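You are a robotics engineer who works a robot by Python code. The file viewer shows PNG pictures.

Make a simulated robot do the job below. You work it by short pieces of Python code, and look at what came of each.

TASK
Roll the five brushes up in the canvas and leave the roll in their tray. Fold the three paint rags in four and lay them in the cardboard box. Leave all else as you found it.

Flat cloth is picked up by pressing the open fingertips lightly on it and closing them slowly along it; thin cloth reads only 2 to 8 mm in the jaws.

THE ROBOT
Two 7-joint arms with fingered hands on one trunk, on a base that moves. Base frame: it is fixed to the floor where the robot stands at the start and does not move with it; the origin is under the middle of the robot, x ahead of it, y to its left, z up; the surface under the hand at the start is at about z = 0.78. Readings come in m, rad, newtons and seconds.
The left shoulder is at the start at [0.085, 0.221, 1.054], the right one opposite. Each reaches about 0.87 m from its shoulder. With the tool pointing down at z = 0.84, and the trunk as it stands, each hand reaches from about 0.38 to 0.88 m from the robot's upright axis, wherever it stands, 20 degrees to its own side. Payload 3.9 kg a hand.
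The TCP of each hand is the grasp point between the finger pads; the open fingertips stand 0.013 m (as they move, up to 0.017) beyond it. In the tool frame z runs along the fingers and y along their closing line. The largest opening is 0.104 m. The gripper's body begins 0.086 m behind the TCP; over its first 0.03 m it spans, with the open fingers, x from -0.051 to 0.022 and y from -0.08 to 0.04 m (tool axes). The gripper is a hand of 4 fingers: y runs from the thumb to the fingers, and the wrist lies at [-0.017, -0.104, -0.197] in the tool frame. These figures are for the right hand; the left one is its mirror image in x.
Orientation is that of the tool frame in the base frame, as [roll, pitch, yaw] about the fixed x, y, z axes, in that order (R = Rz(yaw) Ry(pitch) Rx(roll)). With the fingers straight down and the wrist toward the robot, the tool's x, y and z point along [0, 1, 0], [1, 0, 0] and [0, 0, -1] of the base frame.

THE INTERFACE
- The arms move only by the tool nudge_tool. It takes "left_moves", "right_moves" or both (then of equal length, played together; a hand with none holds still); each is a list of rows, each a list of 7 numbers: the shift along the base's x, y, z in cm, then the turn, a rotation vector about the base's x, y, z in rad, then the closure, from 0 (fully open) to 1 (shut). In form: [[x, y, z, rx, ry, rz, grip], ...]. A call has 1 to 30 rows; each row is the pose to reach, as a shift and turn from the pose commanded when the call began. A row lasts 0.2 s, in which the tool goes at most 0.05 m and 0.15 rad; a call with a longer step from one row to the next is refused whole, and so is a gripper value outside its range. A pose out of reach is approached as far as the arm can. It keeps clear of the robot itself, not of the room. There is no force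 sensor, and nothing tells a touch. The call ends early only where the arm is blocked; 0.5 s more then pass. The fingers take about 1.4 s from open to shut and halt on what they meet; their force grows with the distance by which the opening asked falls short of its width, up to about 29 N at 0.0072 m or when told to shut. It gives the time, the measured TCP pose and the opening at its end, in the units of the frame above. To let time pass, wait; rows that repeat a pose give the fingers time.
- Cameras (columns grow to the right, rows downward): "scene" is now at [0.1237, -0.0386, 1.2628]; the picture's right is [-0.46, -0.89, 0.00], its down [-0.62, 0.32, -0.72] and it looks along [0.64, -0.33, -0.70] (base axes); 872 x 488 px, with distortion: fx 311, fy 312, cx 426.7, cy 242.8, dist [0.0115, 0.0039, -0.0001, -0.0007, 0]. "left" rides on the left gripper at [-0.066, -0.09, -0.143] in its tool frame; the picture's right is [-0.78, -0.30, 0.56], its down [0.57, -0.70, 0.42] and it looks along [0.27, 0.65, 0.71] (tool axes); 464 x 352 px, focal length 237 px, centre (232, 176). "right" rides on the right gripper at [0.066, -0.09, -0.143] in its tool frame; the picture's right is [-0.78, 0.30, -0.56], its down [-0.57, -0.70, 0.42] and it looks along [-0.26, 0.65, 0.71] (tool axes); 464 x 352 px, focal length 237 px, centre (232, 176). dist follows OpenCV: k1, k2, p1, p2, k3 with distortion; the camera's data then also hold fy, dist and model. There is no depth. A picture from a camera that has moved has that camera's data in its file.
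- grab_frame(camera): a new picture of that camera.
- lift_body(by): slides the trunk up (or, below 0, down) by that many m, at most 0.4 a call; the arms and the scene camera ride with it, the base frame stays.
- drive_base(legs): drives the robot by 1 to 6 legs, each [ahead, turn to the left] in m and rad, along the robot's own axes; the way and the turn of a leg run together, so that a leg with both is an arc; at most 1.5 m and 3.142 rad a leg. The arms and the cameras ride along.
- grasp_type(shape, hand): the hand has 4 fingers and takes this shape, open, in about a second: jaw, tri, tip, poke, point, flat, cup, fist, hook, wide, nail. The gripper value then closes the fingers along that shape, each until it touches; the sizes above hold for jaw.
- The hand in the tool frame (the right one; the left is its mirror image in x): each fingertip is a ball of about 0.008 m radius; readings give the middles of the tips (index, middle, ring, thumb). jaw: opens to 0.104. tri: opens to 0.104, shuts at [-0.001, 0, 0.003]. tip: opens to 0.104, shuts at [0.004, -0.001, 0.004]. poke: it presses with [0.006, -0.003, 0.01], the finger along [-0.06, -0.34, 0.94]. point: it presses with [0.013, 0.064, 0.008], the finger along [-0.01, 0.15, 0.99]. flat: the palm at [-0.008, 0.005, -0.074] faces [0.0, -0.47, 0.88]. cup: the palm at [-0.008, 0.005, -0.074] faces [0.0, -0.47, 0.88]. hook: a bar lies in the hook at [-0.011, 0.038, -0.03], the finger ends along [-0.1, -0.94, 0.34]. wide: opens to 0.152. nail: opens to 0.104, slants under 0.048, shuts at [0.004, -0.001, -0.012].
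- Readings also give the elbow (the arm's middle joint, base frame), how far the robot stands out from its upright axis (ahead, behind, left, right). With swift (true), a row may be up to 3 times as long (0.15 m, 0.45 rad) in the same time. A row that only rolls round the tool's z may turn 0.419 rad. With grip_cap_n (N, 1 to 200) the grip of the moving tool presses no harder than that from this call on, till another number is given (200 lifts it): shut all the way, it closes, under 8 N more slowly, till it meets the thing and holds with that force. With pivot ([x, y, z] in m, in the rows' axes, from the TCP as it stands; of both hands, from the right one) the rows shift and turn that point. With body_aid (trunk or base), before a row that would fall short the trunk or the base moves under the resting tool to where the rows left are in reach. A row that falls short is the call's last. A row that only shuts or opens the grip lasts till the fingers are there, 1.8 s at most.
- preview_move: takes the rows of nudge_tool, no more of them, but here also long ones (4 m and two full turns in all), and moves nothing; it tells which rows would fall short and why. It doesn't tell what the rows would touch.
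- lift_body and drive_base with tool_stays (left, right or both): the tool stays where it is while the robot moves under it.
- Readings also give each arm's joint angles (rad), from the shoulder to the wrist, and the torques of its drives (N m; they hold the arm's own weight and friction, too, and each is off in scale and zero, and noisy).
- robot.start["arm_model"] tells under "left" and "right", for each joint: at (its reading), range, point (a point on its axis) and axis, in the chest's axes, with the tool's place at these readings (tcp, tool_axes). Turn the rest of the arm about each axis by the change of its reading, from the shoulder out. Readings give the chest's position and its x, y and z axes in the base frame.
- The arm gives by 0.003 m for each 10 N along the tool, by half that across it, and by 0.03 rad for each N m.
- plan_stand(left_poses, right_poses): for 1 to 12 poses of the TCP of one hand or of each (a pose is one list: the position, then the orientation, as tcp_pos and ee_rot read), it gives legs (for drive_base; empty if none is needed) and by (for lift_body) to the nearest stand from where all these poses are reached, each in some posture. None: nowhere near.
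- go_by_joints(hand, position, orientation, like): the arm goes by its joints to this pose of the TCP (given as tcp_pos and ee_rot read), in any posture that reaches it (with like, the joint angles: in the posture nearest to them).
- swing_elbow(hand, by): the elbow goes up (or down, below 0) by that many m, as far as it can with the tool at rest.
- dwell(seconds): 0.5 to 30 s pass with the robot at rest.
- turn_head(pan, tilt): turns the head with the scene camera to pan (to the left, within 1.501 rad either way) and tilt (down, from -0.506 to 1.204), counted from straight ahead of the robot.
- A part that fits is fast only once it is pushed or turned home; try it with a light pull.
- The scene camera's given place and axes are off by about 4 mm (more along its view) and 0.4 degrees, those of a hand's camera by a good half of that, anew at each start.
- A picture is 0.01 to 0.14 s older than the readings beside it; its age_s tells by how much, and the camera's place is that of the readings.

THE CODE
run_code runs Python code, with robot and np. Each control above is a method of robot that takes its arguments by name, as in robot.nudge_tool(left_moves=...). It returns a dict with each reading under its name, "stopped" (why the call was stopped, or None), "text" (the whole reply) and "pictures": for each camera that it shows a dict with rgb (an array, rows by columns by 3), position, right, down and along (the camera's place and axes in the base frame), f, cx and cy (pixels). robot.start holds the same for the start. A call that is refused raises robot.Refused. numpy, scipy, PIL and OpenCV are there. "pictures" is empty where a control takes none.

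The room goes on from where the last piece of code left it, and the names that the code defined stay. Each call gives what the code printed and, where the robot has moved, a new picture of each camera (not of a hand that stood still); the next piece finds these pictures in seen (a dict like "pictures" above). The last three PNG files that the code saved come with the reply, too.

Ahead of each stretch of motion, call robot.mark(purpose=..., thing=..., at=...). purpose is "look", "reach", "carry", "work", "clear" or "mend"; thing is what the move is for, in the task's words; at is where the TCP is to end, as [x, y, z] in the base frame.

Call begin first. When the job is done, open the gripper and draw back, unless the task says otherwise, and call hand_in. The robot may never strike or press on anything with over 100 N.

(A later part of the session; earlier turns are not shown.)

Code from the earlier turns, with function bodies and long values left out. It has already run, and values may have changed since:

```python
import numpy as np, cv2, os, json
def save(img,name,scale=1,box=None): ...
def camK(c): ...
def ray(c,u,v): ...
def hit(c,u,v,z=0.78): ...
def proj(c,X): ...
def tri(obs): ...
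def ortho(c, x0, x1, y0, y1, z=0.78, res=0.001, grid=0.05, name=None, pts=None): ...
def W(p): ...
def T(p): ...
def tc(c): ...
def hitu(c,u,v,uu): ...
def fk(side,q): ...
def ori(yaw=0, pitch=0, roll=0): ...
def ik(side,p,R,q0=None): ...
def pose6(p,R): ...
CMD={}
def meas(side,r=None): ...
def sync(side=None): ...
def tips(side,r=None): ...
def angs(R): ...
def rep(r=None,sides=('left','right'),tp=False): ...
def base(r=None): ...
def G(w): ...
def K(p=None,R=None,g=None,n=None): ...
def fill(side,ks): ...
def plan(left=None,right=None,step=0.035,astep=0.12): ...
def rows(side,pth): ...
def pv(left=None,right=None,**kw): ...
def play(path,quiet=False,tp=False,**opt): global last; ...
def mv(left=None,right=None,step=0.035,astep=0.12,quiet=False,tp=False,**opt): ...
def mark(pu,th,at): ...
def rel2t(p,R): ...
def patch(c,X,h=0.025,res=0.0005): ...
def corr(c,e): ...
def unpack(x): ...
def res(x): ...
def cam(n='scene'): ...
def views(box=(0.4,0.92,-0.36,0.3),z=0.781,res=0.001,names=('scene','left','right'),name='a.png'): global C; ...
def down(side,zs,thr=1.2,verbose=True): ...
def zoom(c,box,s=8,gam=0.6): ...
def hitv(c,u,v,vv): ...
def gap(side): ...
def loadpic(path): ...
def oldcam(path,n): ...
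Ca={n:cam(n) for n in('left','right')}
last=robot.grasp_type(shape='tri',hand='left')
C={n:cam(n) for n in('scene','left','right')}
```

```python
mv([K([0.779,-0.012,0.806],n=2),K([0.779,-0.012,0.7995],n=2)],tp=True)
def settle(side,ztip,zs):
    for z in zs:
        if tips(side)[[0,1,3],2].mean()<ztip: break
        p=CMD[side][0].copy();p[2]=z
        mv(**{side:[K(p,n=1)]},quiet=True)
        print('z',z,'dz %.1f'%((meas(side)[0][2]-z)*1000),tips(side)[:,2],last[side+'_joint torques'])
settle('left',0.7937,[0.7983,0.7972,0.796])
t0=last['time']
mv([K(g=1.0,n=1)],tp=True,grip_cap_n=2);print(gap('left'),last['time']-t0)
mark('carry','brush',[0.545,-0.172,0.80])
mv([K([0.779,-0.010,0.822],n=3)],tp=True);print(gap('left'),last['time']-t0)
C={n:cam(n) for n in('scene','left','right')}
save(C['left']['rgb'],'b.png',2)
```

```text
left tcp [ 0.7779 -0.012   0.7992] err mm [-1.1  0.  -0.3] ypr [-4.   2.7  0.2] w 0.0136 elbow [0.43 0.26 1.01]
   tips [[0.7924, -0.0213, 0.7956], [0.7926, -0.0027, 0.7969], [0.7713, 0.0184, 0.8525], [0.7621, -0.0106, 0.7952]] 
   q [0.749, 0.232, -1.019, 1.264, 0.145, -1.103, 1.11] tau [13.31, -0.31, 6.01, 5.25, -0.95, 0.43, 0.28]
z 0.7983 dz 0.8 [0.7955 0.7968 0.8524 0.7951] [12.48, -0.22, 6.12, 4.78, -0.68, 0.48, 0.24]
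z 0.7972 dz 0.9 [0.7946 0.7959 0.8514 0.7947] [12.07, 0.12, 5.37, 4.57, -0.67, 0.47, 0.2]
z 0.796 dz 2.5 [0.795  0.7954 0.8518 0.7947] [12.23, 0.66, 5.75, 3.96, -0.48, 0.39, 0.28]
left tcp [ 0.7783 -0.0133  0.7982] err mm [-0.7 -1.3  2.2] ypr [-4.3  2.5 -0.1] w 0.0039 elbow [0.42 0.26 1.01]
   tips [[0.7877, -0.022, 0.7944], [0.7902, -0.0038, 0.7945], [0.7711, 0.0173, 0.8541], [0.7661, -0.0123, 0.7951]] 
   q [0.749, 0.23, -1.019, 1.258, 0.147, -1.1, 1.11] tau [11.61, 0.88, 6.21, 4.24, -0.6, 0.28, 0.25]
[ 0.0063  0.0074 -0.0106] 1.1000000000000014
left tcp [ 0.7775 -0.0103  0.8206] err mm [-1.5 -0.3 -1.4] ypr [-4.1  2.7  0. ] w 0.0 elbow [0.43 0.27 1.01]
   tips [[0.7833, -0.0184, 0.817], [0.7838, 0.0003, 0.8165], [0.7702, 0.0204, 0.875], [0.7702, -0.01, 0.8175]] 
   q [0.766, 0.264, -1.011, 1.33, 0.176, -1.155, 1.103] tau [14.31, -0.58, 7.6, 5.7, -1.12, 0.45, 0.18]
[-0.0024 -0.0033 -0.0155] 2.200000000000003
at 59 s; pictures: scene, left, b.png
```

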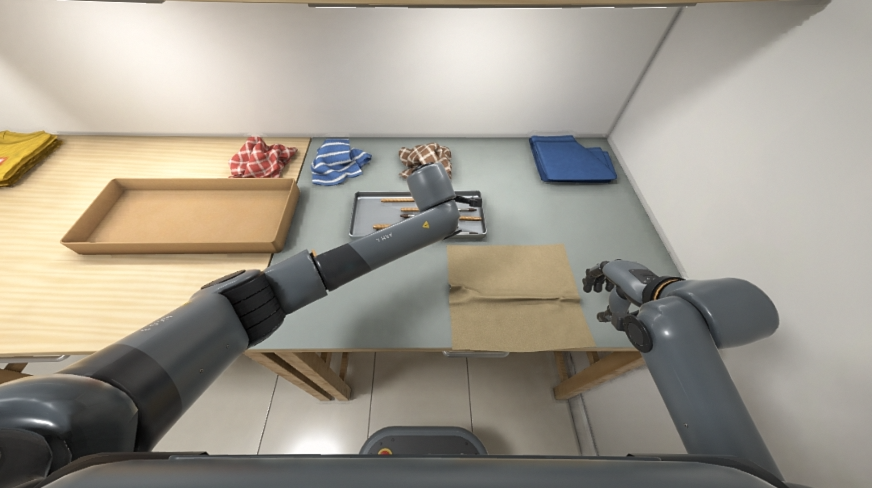

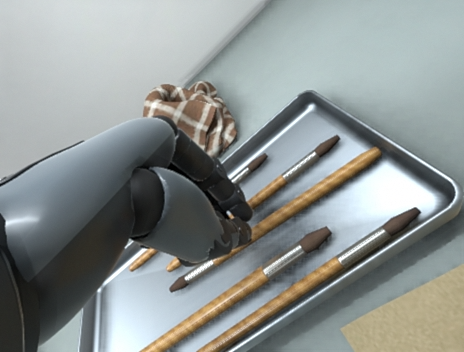

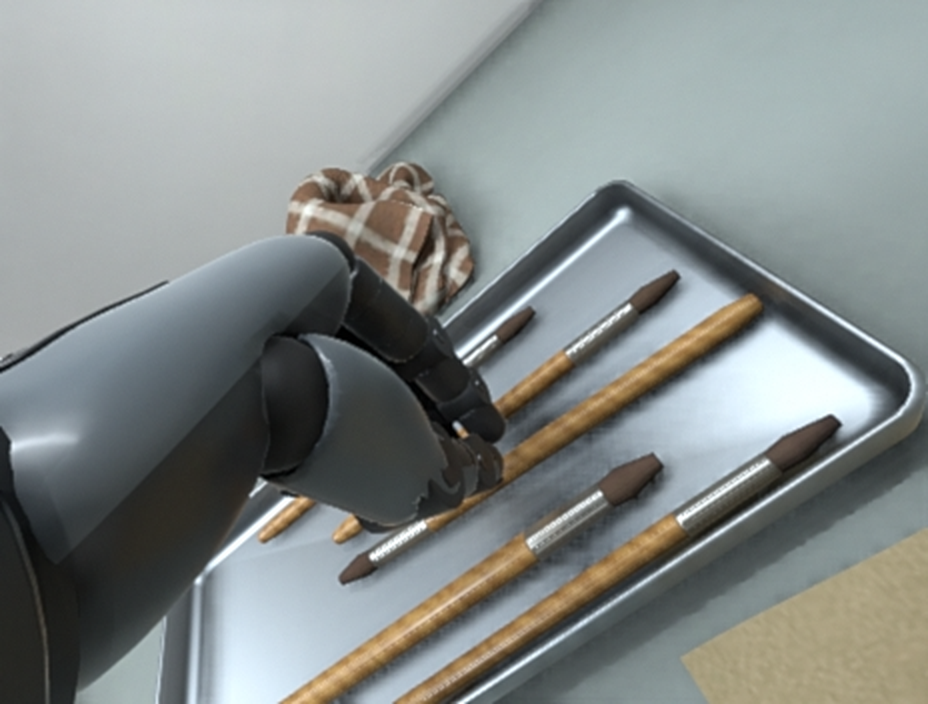

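```python
print('b3',hit(C['left'],340/2,580/2,0.7895),hit(C['left'],760/2,298/2,0.7895),'b2',hit(C['left'],336/2,541/2,0.7895),hit(C['left'],678/2,274/2,0.7895))
mark('work','brushes',[0.789,0.0,0.797])
mv([K([0.779,-0.008,0.818],ori(-2,0),G(0.014),n=2),K([0.779,-0.008,0.806],n=1),K([0.782,-0.008,0.7985],n=2),K([0.792,-0.008,0.798],ori(0,0),n=2),K([0.790,-0.008,0.7975],g=G(0.064),n=7),K(n=1)],tp=True,grip_cap_n=200)
print(gap('left'))
C={n:cam(n) for n in('scene','left','right')}
save(np.hstack([ortho(C[n],0.70,0.88,-0.15,0.17,z=0.7895,res=0.0005,grid=0.02) for n in('scene','left')]),'a.png')
```

```text
b3 [0.7835 0.0888 0.7895] [ 0.7743 -0.1233  0.7895] b2 [0.8027 0.0877 0.7895] [ 0.8046 -0.1119  0.7895]
left tcp [ 0.7886 -0.0074  0.7959] err mm [-1.4  0.6 -1.6] ypr [ 0.   0.  -0.1] w 0.0635 elbow [0.43 0.25 1.02]
   tips [[0.8283, -0.0164, 0.7922], [0.8286, 0.0034, 0.7924], [0.7818, 0.0219, 0.8512], [0.7479, -0.0074, 0.7923]] 
   q [0.794, 0.197, -1.004, 1.18, 0.197, -1.138, 1.129] tau [14.73, 0.42, 6.58, 5.27, -1.17, 0.29, 0.25]
[0.0644 0.0647 0.0179]
at 64 s; pictures: scene, left, a.png
```

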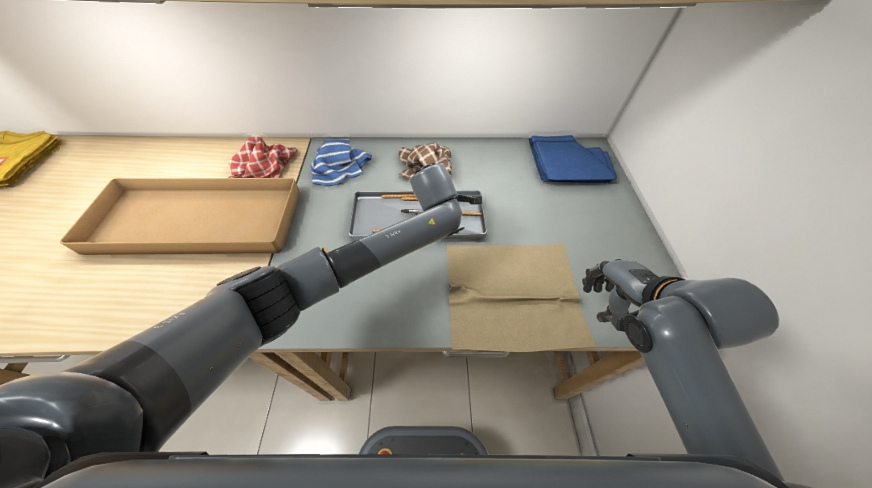

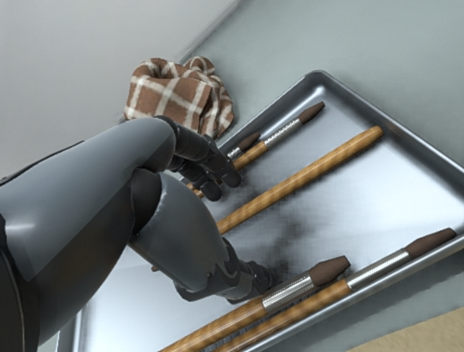

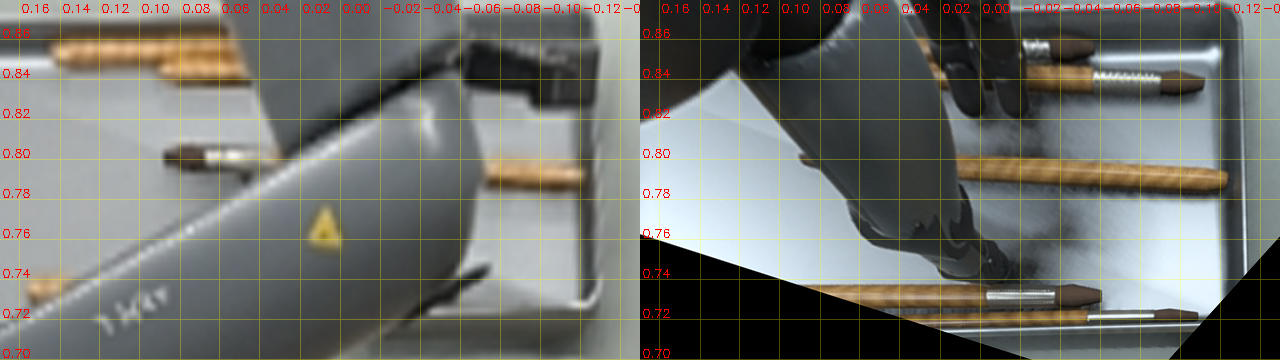

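```python
mv([K([0.7865,-0.012,0.7985],g=G(0.011),n=6),K(n=1)],quiet=True)
mark('clear','brushes',[0.72,0.2,0.87])
mv([K([0.7865,-0.012,0.803],g=G(0.02),n=2),K([0.786,-0.01,0.835],n=1),K([0.74,0.21,0.86],ori(0,0),G(0.02))],quiet=True)
mark('reach','brush',[0.787,-0.02,0.782])
last=robot.grasp_type(shape='nail',hand='right');CMD['right'][2]=0.
mv(right=[K([0.66,-0.14,0.86],ori(-3,0),G(0.04)),K([0.787,-0.022,0.825],ori(-6,0),G(0.019))],tp=True)
print(gap('right'),last['right_fingertips'])
C={n:cam(n) for n in('scene','left','right')}
save(np.hstack([ortho(C[n],0.70,0.88,-0.15,0.17,z=0.787,res=0.0005,grid=0.02) for n in('scene','left','right')]),'a.png')
save(C['left']['rgb'],'b.png',3,(232,0,464,200))
```

```text
right tcp [ 0.7869 -0.0235  0.8288] err mm [-0.1 -1.5  3.8] ypr [-5.8 -0.   0.1] w 0.0192 elbow [ 0.39 -0.22  0.99]
   tips [[0.8024, -0.0158, 0.8406], [0.7813, -0.0339, 0.8758], [0.7768, -0.052, 0.8825], [0.7687, -0.0215, 0.8415]] 
   q [0.599, 0.213, -0.698, 1.375, 0.037, -1.276, 0.944] tau [15.46, -1.67, 5.25, 10.83, -1.51, 0.59, -0.13]
[ 0.017  -0.0022 -0.0048] [[0.0092, 0.0147, -0.0118], [-0.0109, -0.0045, -0.047], [-0.0293, -0.0071, -0.0538], [0.0001, -0.0183, -0.0127]]
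at 74 s; pictures: scene, right, left, a.png, b.png
```

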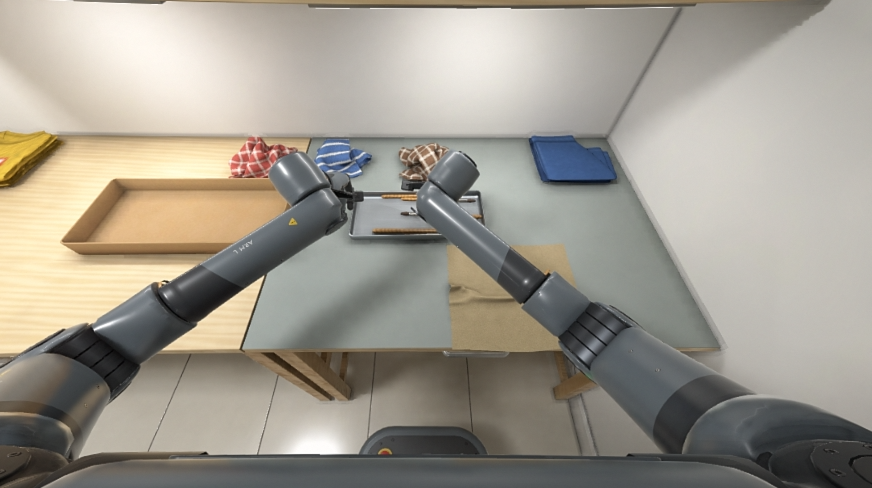

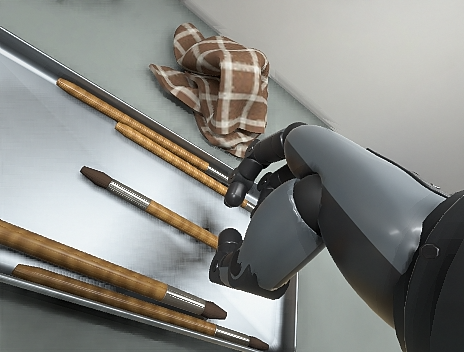

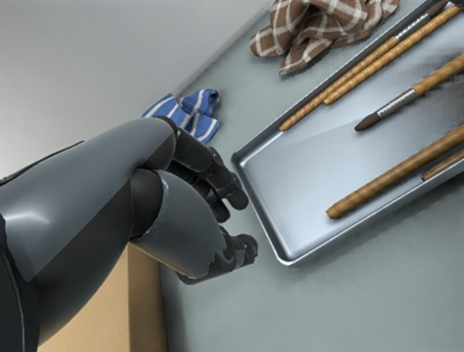

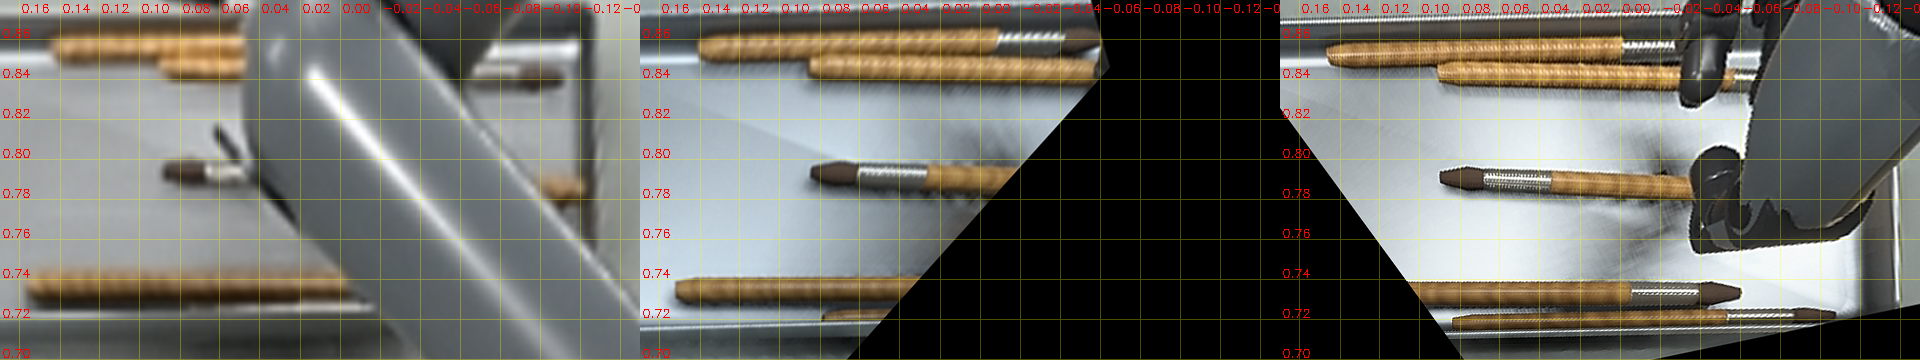

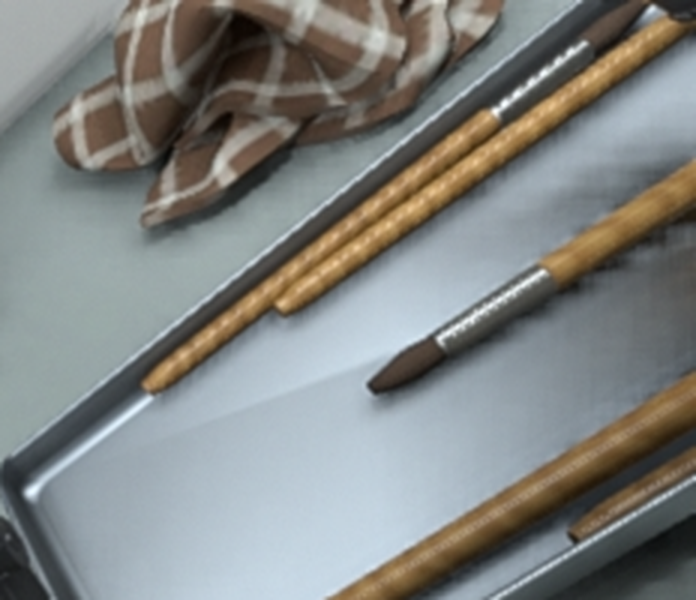

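```python
mv(right=[K([0.7885,-0.021,0.795],ori(-9,0),n=2),K([0.7885,-0.021,0.781],n=2)],tp=True)
zc=down('right',[0.779,0.7775,0.776,0.7745],thr=3.2)
C={n:cam(n) for n in('scene','left','right')}
save(np.hstack([ortho(C[n],0.70,0.88,-0.15,0.17,z=0.787,res=0.0005,grid=0.02) for n in('left','right')]),'a.png')
save(C['right']['rgb'],'b.png',4,(120,100,340,340))
```

```text
right tcp [ 0.7884 -0.0227  0.7823] err mm [-0.1 -1.7  1.3] ypr [-8.9 -0.1 -0.1] w 0.0198 elbow [ 0.39 -0.22  0.99]
   tips [[0.8068, -0.0163, 0.7942], [0.7835, -0.0332, 0.8279], [0.777, -0.0505, 0.8361], [0.7707, -0.0186, 0.7953]] 
   q [0.611, 0.218, -0.789, 1.255, 0.024, -1.183, 1.079] tau [15.46, -2.15, 5.14, 10.65, -1.53, 0.44, -0.06]
z 0.779 dz 1.8 [0.7928 0.8264 0.8346 0.7938] [15.64, -2.45, 5.11, 9.97, -1.44, 0.48, -0.08]
z 0.7775 dz 2.8 [0.7917 0.8259 0.8341 0.7933] [15.47, -2.74, 4.54, 9.43, -1.2, 0.44, -0.12]
z 0.776 dz 4.7 [0.7921 0.8263 0.8345 0.7955] [14.22, -2.87, 4.05, 8.37, -0.95, 0.4, -0.17]
at 77 s; pictures: scene, right, a.png, b.png
```

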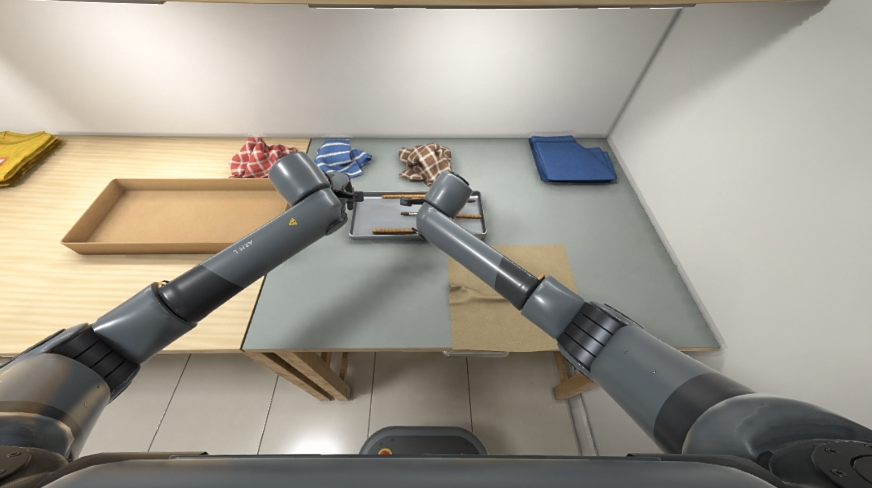

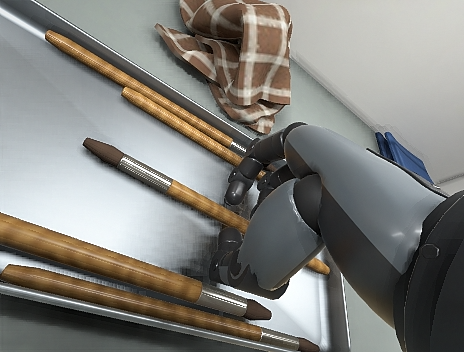

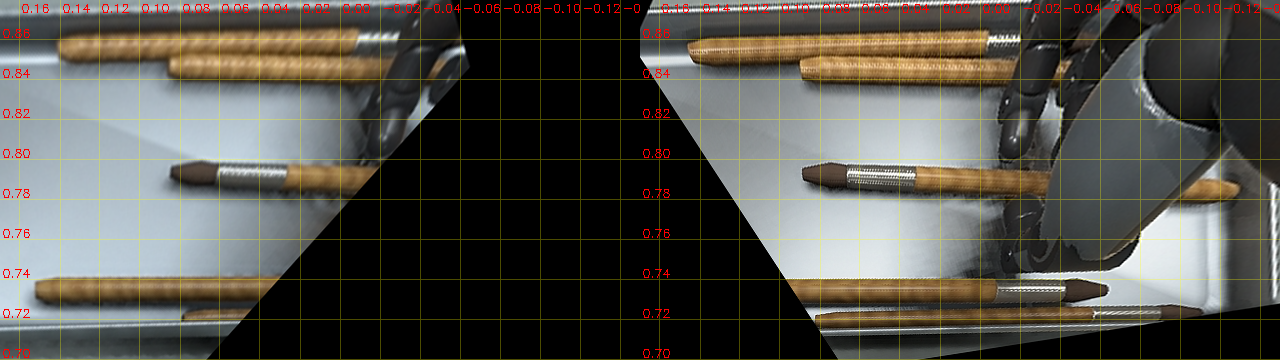

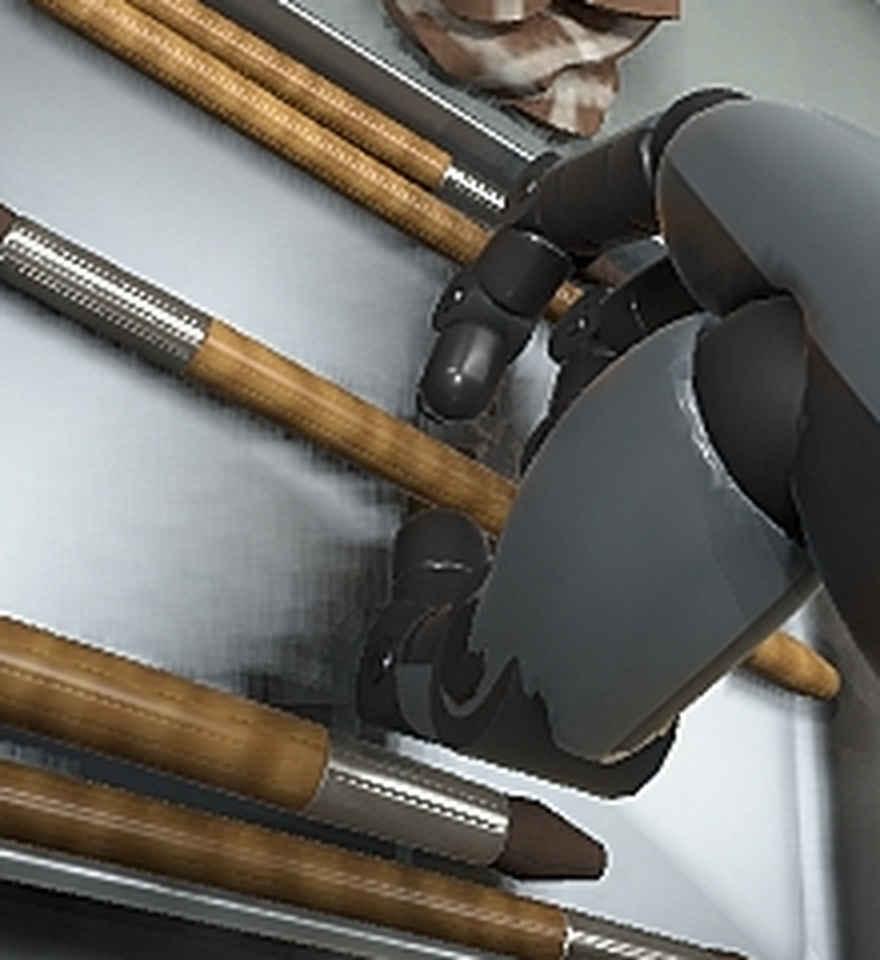

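```python
mv(right=[K([0.7885,-0.021,0.777],g=1.0,n=1),K(n=3)],tp=True,grip_cap_n=5);print(gap('right'))
save(cam('right')['rgb'],'a.png',4,(120,100,340,340))
mark('carry','brush',[0.545,-0.178,0.79])
mv(right=[K([0.7885,-0.018,0.809],n=4)],tp=True);print(gap('right'))
C={n:cam(n) for n in('scene','left','right')}
save(C['right']['rgb'],'b.png',4,(120,100,340,340))
```

```text
right tcp [ 0.7883 -0.0221  0.7802] err mm [-0.2 -1.1  3.2] ypr [-8.9  0.   0. ] w 0.0081 elbow [ 0.4  -0.22  0.98]
   tips [[0.7985, -0.0156, 0.7933], [0.7834, -0.0324, 0.8291], [0.7762, -0.0502, 0.8372], [0.774, -0.0201, 0.794]] 
   q [0.611, 0.213, -0.791, 1.241, 0.021, -1.173, 1.082] tau [14.96, -2.34, 4.67, 9.31, -1.17, 0.28, -0.22]
[ 0.0075 -0.0048 -0.0092]
right tcp [ 0.7889 -0.0189  0.8097] err mm [ 0.4 -0.9  0.7] ypr [-8.9  0.   0. ] w 0.0051 elbow [ 0.4  -0.22  0.99]
   tips [[0.7982, -0.0124, 0.8223], [0.7843, -0.0293, 0.8655], [0.7787, -0.0471, 0.8726], [0.7764, -0.0166, 0.8229]] 
   q [0.623, 0.22, -0.763, 1.318, 0.037, -1.255, 1.052] tau [16.41, -2.85, 5.15, 10.0, -1.49, 0.4, -0.07]
[ 0.0049 -0.0062 -0.009 ]
at 79 s; pictures: scene, right, a.png, b.png
```

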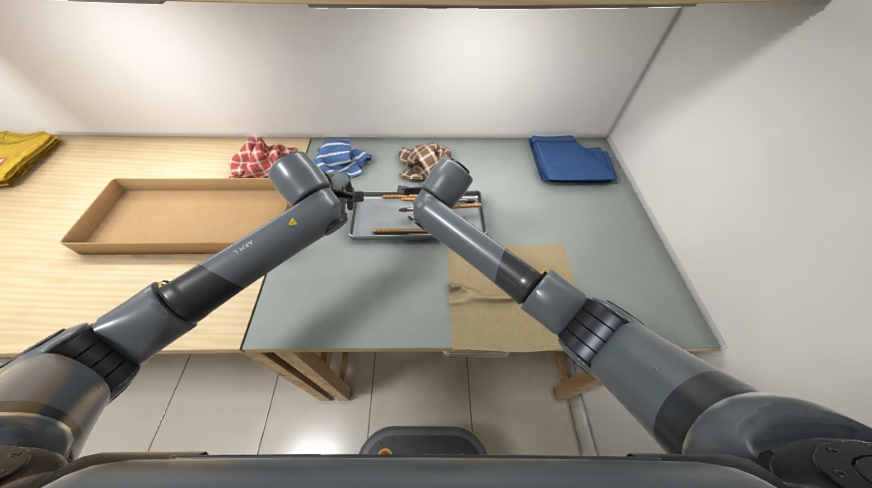

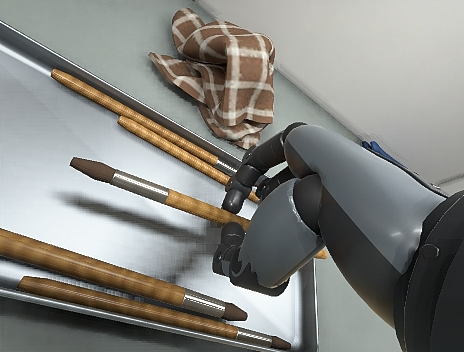

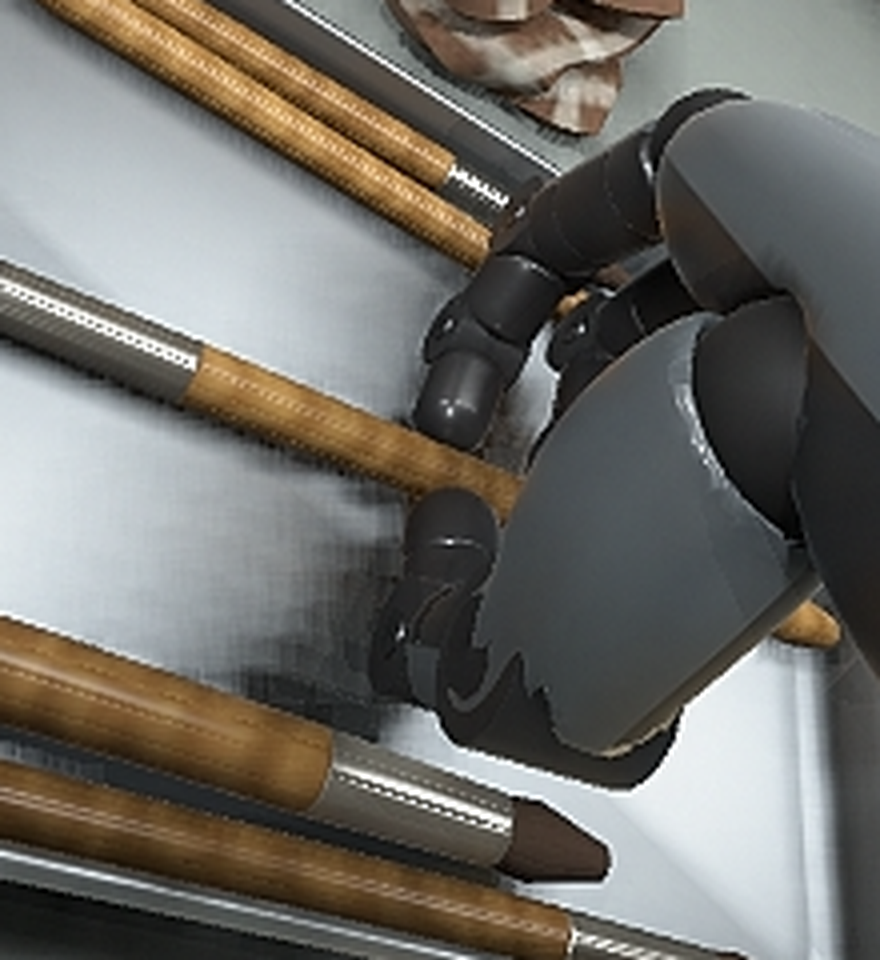

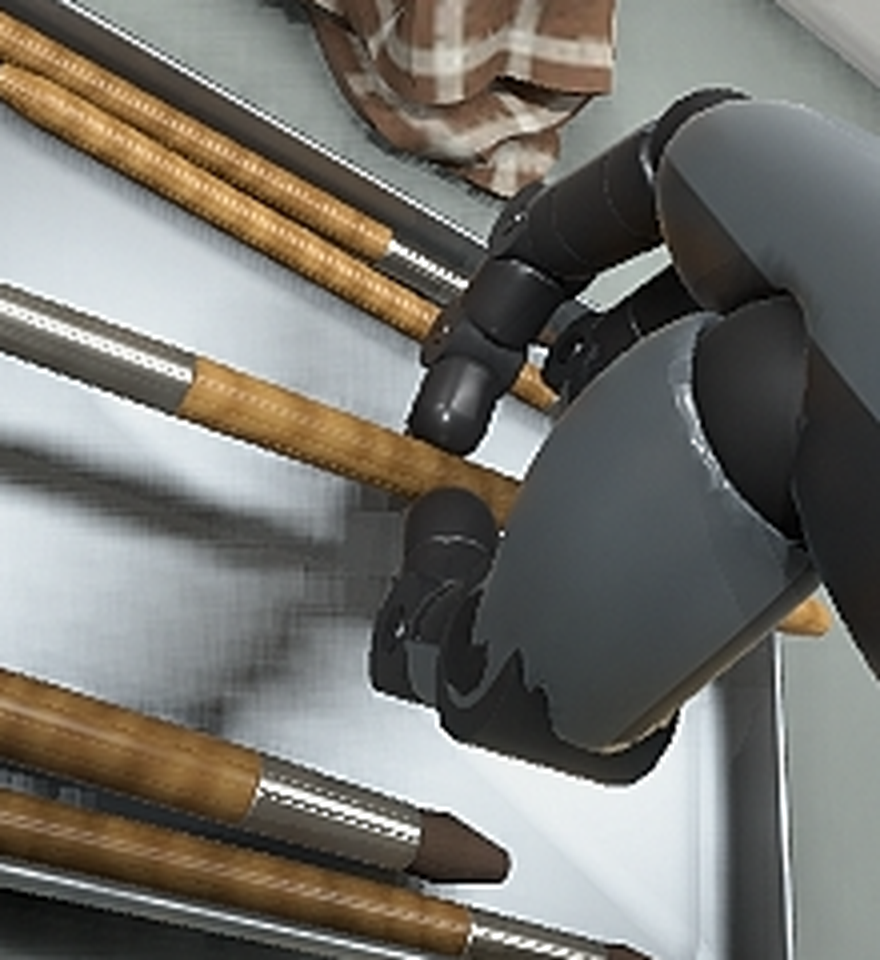

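```python
save(np.hstack([ortho(C[n],0.72,0.86,-0.15,0.12,z=0.818,res=0.0005,grid=0.02) for n in('scene','left','right')]),'a.png')
```

```text
at 79 s; pictures: a.png
```

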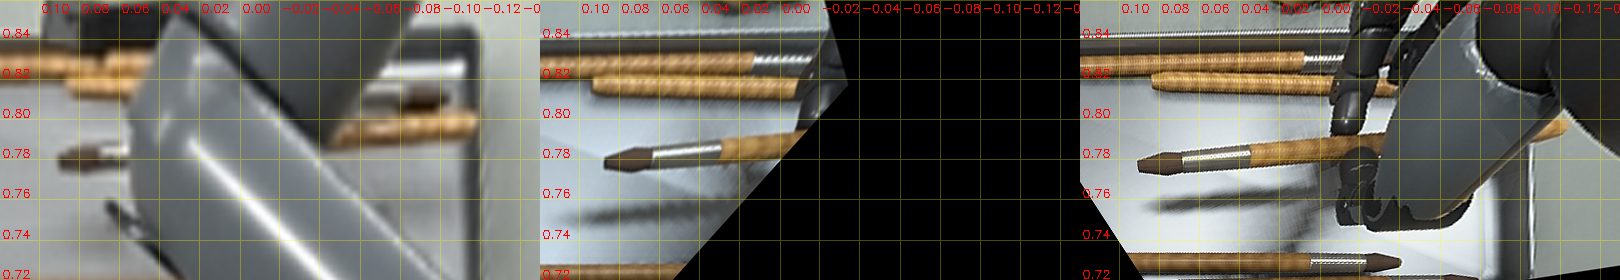

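```python
mark('carry','brush',[0.54,-0.178,0.787])
mv(right=[K([0.76,-0.035,0.828],ori(-10,0),n=1),K([0.56,-0.165,0.825],ori(-14,0),n=8),K([0.541,-0.178,0.805],n=2),K([0.541,-0.178,0.787],n=2)],
   left=[K([0.74,0.21,0.86]),K([0.705,0.07,0.845],g=G(0.03)),K([0.703,0.052,0.83]),K([0.703,0.05,0.82])],tp=True)
print(gap('right'))
C={n:cam(n) for n in('scene','left','right')}
save(np.hstack([ortho(C[n],0.43,0.64,-0.34,-0.01,z=0.794,res=0.0006,grid=0.02) for n in('scene','right')]),'a.png')
save(ortho(C['left'],0.68,0.88,-0.15,0.2,z=0.787,res=0.0005,grid=0.02),'b.png')
```

```text
left tcp [0.7003 0.0511 0.8182] err mm [-2.7  1.1 -1.8] ypr [ 0.  -0.  -0.1] w 0.0307 elbow [0.37 0.34 0.98]
   tips [[0.7236, 0.0422, 0.815], [0.7221, 0.0622, 0.8138], [0.6931, 0.0807, 0.8724], [0.6775, 0.0524, 0.8164]] 
   q [0.534, 0.443, -0.963, 1.723, 0.11, -1.335, 1.134] tau [11.93, 0.1, 7.14, 6.5, -1.28, 0.46, 0.25]
right tcp [ 0.5414 -0.1757  0.7862] err mm [ 0.4  2.3 -0.8] ypr [-14.2  -0.2   0.1] w 0.0047 elbow [ 0.15 -0.37  0.98]
   tips [[0.5513, -0.1701, 0.7988], [0.537, -0.187, 0.8423], [0.5288, -0.2031, 0.8491], [0.5292, -0.1718, 0.7988]] 
   q [-0.244, 0.702, -0.658, 2.236, -0.204, -1.271, 1.134] tau [4.4, 1.51, 4.22, 11.59, -1.48, 0.43, -0.12]
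[ 0.005  -0.0049 -0.0089]
at 82 s; pictures: scene, right, left, a.png, b.png
```

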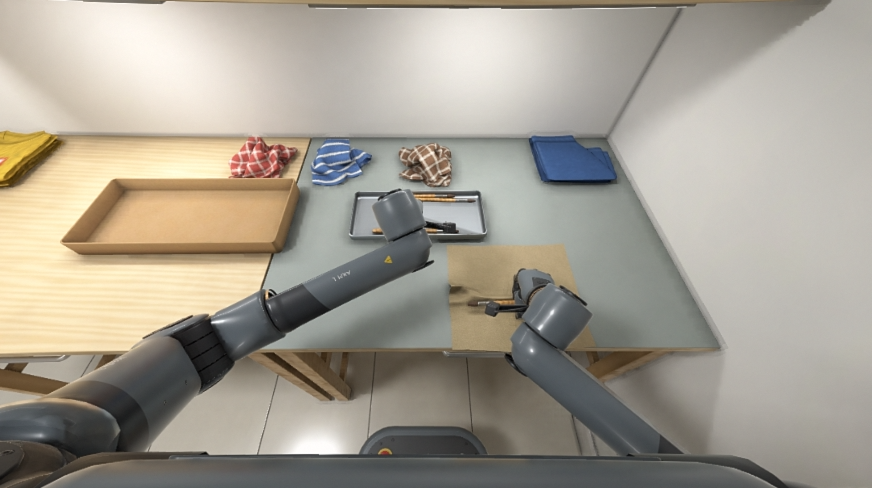

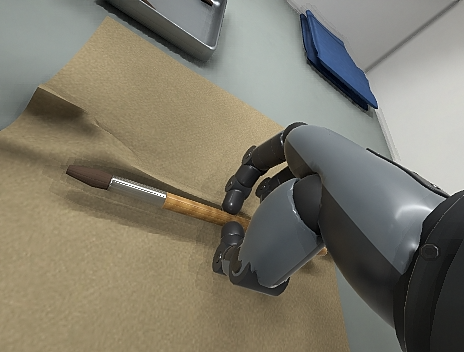

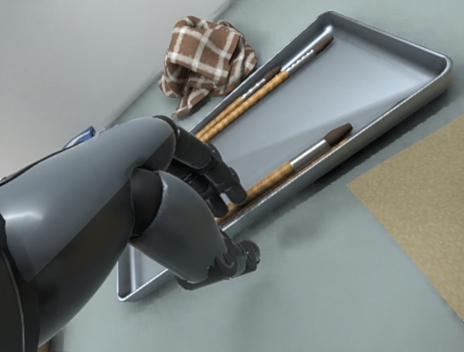

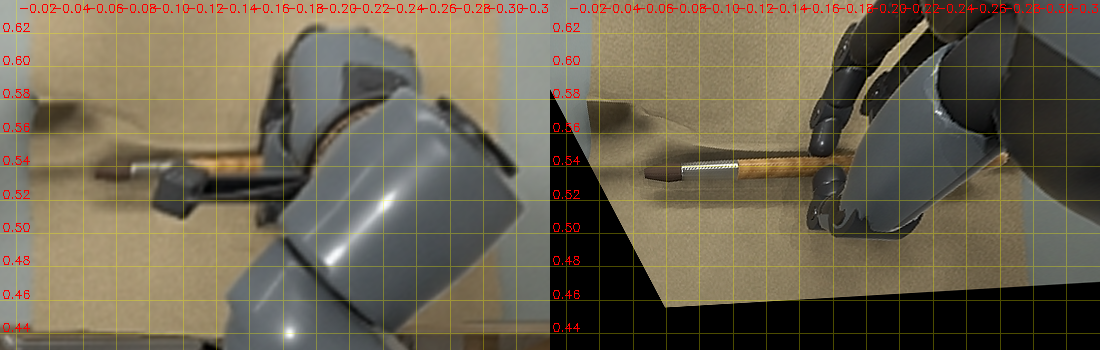

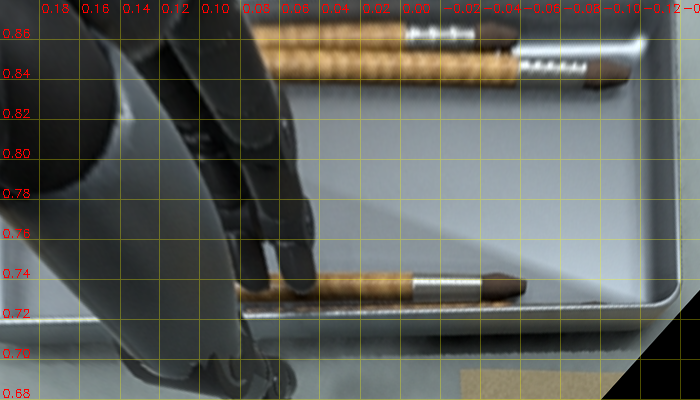

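```python
mark('clear','brush',[0.55,-0.17,0.83])
mv(right=[K([0.541,-0.179,0.7845],ori(-16.5,0),n=1),K(g=G(0.019),n=2),K(n=3),K([0.543,-0.178,0.81],n=3),K([0.56,-0.17,0.835],ori(-13,0),n=5)],
   left=[K([0.7065,0.05,0.812],n=1),K([0.7065,0.05,0.803],n=2),K([0.711,0.05,0.7975],g=G(0.036),n=3),K([0.718,0.05,0.7975],g=G(0.052),n=3),K([0.7265,0.05,0.7975],g=G(0.074),n=5)],tp=True)
C={n:cam(n) for n in('scene','left','right')}
save(np.hstack([ortho(C[n],0.43,0.64,-0.34,-0.01,z=0.786,res=0.0006,grid=0.02) for n in('scene','right')]),'a.png')
save(np.hstack([ortho(C[n],0.68,0.88,-0.15,0.2,z=0.787,res=0.0005,grid=0.02) for n in('scene','left')]),'b.png')
```

```text
left tcp [0.7263 0.0499 0.7975] err mm [-0.2 -0.1  0. ] ypr [ 0.   0.  -0.1] w 0.076 elbow [0.39 0.32 0.99]
   tips [[0.7709, 0.0388, 0.7935], [0.7725, 0.0613, 0.794], [0.7191, 0.0794, 0.8517], [0.6818, 0.0502, 0.7949]] 
   q [0.576, 0.414, -0.981, 1.585, 0.124, -1.241, 1.138] tau [11.5, 1.51, 6.97, 6.02, -1.07, 0.3, 0.22]
right tcp [ 0.5597 -0.1694  0.8354] err mm [-0.3  0.6  0.4] ypr [-13.   -0.    0.2] w 0.0192 elbow [ 0.18 -0.37  0.97]
   tips [[0.5783, -0.1644, 0.8478], [0.5542, -0.1796, 0.8814], [0.5457, -0.1971, 0.8899], [0.5422, -0.1658, 0.849]] 
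   q [-0.157, 0.682, -0.618, 2.316, -0.113, -1.407, 1.059] tau [5.79, 1.31, 4.89, 10.8, -1.41, 0.44, -0.05]
at 85 s; pictures: scene, right, left, a.png, b.png
```

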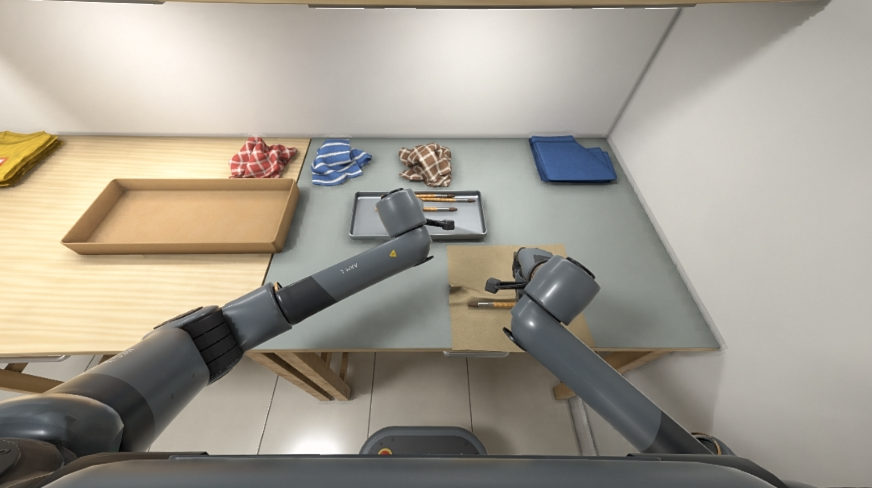

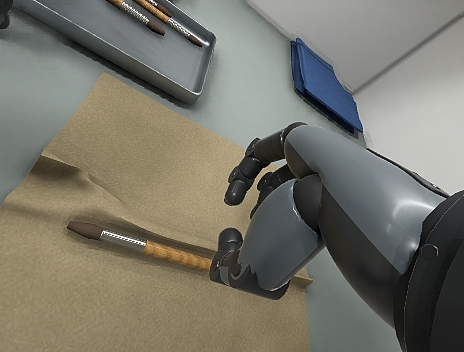

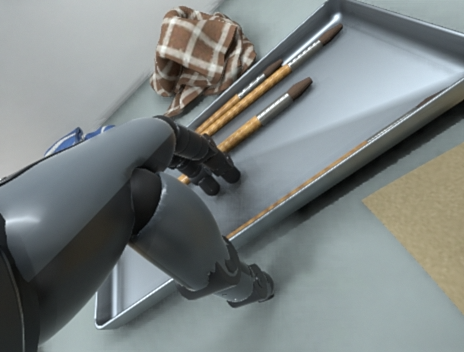

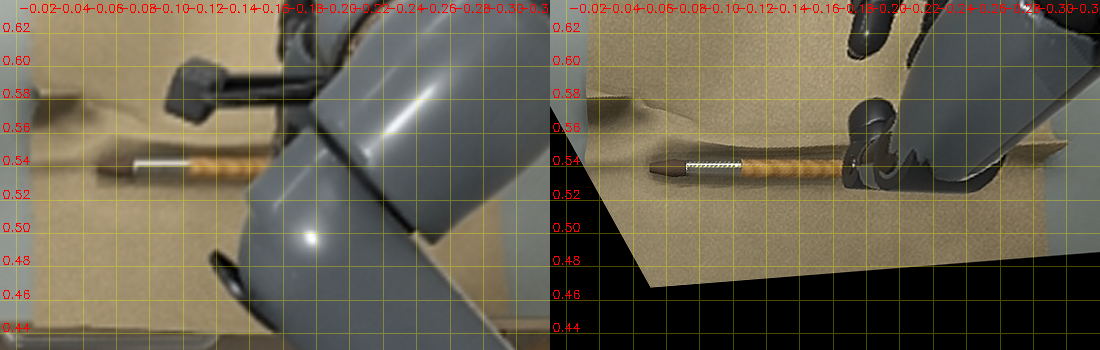

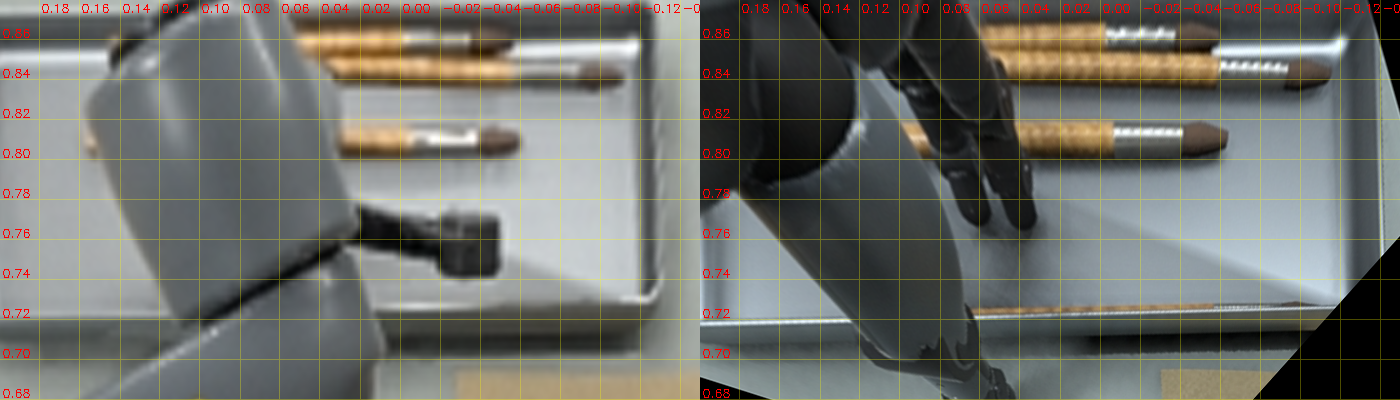

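```python
mark('mend','brush',[0.783,0.05,0.798])
mv(left=[K([0.735,0.05,0.826],g=G(0.06),n=2),K([0.81,0.05,0.822],g=G(0.016),n=4),K([0.8105,0.05,0.80],n=3),K([0.781,0.05,0.799],g=G(0.0125),n=4),K(n=2)],quiet=True)
mark('reach','brush',[0.784,0.045,0.779])
mv(left=[K([0.781,0.05,0.805],g=G(0.02),n=2),K([0.78,0.055,0.835],n=1),K([0.755,0.18,0.86],n=3),K([0.74,0.27,0.87],n=3),K(n=3)],
   right=[K(n=2),K(n=1),K([0.62,-0.13,0.845],n=3),K([0.71,-0.04,0.845],n=3),K([0.783,0.044,0.825],ori(-15,0),G(0.021),n=3)],tp=True)
C={n:cam(n) for n in('scene','left','right')}
save(np.hstack([ortho(C[n],0.70,0.88,-0.12,0.2,z=0.788,res=0.0005,grid=0.02) for n in('scene','left','right')]),'a.png')
```

```text
left tcp [0.739  0.2705 0.8682] err mm [-1.   0.5 -1.8] ypr [ 0.  -0.  -0.1] w 0.02 elbow [0.33 0.45 1.04]
   tips [[0.7564, 0.263, 0.8638], [0.756, 0.2817, 0.8639], [0.7328, 0.2999, 0.9228], [0.7209, 0.2704, 0.8644]] 
   q [0.394, 0.904, -0.621, 1.871, 0.503, -1.14, 0.824] tau [11.64, 7.89, 9.32, 4.49, -1.0, 0.69, 0.25]
right tcp [0.7822 0.0429 0.8252] err mm [-0.8 -1.1  0.2] ypr [-14.9   0.2   0.1] w 0.0212 elbow [ 0.43 -0.19  1.01]
   tips [[0.8009, 0.0473, 0.8377], [0.7762, 0.033, 0.8712], [0.7671, 0.0157, 0.8797], [0.7646, 0.0486, 0.8386]] 
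   q [0.775, 0.15, -0.92, 1.223, 0.084, -1.361, 1.3] tau [16.28, -3.01, 5.62, 8.99, -1.54, 0.36, -0.06]
at 92 s; pictures: scene, right, left, a.png
```

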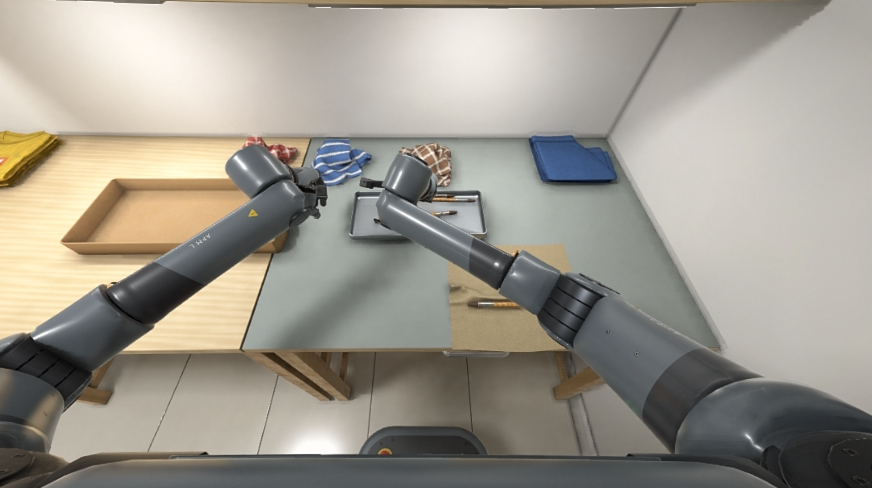

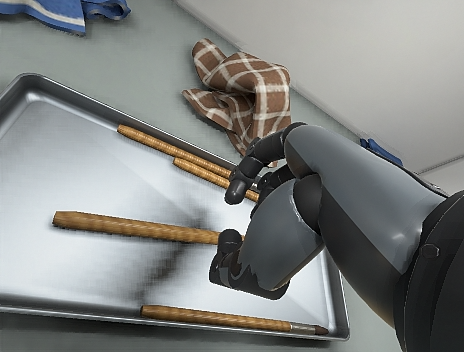

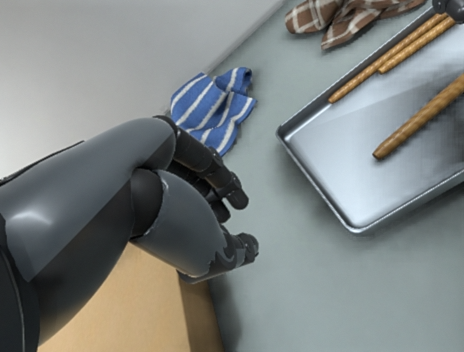

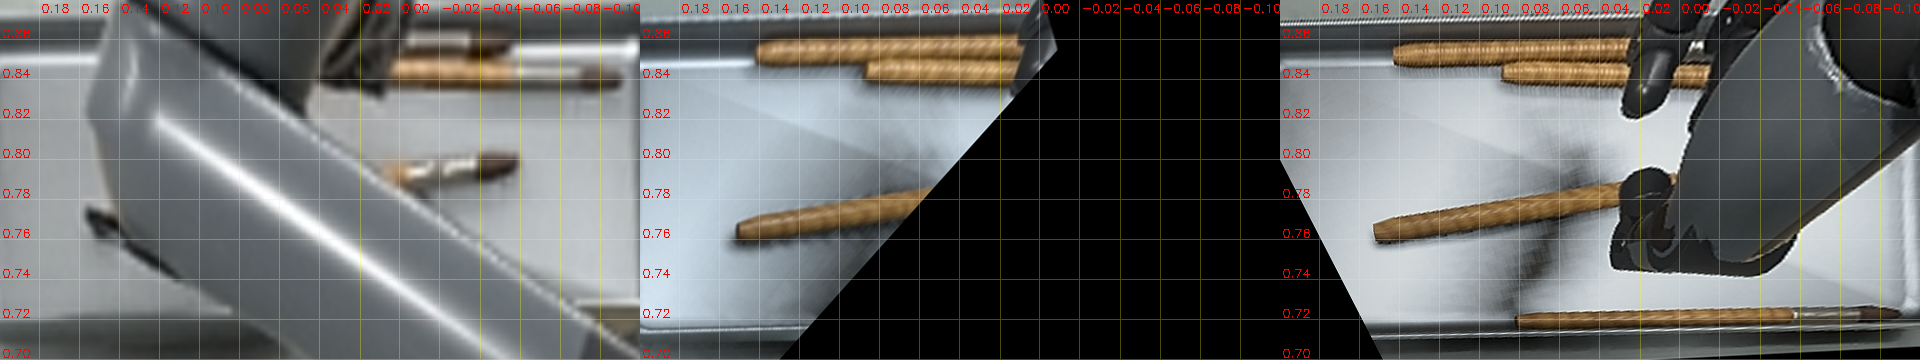

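```python
def nailpick(u,v,yaw,w=0.021):
    R=ori(yaw,0);p=np.array([u,v,0])-R@np.array([0.0046,-0.0018,0]);
    mark('reach','brush',[p[0],p[1],0.779])
    mv(right=[K([p[0],p[1],0.80],R,G(w),n=2),K([p[0],p[1],0.785],n=1),K([p[0],p[1],0.7775],n=2)],tp=True,grip_cap_n=200)
    t=tips('right');e=meas('right')[0][2]-0.7775
    if t[0,2]>0.7945 and e<0.0045: down('right',[0.7762],thr=3)
    if tips('right')[0,2]>0.7955:
        print('not on the floor');return False
    mv(right=[K(g=1.0,n=1),K(n=2)],tp=True,grip_cap_n=5);print(gap('right'))
    mark('carry','brush',[0.53,-0.178,0.79])
    mv(right=[K([p[0],p[1],0.809],n=4)],tp=True);print(gap('right'))
    return True
nailpick(0.7808,0.0475,-3)
C={n:cam(n) for n in('scene','left','right')}
save(np.hstack([ortho(C[n],0.72,0.86,-0.1,0.18,z=0.818,res=0.0005,grid=0.02) for n in('scene','left','right')]),'a.png')
```

```text
right tcp [0.7833 0.0423 0.7794] err mm [ 0.9 -0.5  1.9] ypr [-2.8  0.1 -0.1] w 0.0214 elbow [ 0.42 -0.2   1.  ]
   tips [[0.8006, 0.0506, 0.7918], [0.7796, 0.0315, 0.8254], [0.7742, 0.0127, 0.834], [0.7647, 0.0427, 0.7936]] 
   q [0.733, 0.183, -0.969, 1.168, 0.12, -1.134, 1.152] tau [15.01, -3.66, 5.06, 8.13, -1.08, 0.41, -0.05]
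right tcp [0.7833 0.0425 0.7783] err mm [ 0.9 -0.3  0.8] ypr [-2.8  0.1 -0.1] w 0.0106 elbow [ 0.42 -0.2   1.  ]
   tips [[0.7937, 0.05, 0.7915], [0.7793, 0.0318, 0.8262], [0.7745, 0.0127, 0.8351], [0.7695, 0.0423, 0.7919]] 
   q [0.733, 0.183, -0.969, 1.169, 0.12, -1.134, 1.152] tau [14.8, -2.4, 5.26, 8.69, -1.16, 0.33, -0.13]
[ 0.0078 -0.0056 -0.0094]
right tcp [0.7827 0.0432 0.8084] err mm [ 0.3  0.4 -0.6] ypr [-2.8  0.1 -0.1] w 0.0078 elbow [ 0.42 -0.2   1.01]
   tips [[0.7918, 0.0504, 0.8198], [0.7805, 0.032, 0.8637], [0.7767, 0.0133, 0.8704], [0.7702, 0.0435, 0.8229]] 
   q [0.742, 0.202, -0.935, 1.251, 0.138, -1.21, 1.122] tau [16.84, -2.54, 6.16, 8.72, -1.41, 0.35, -0.16]
[ 0.0052 -0.0051 -0.008 ]
at 96 s; pictures: scene, right, a.png
```

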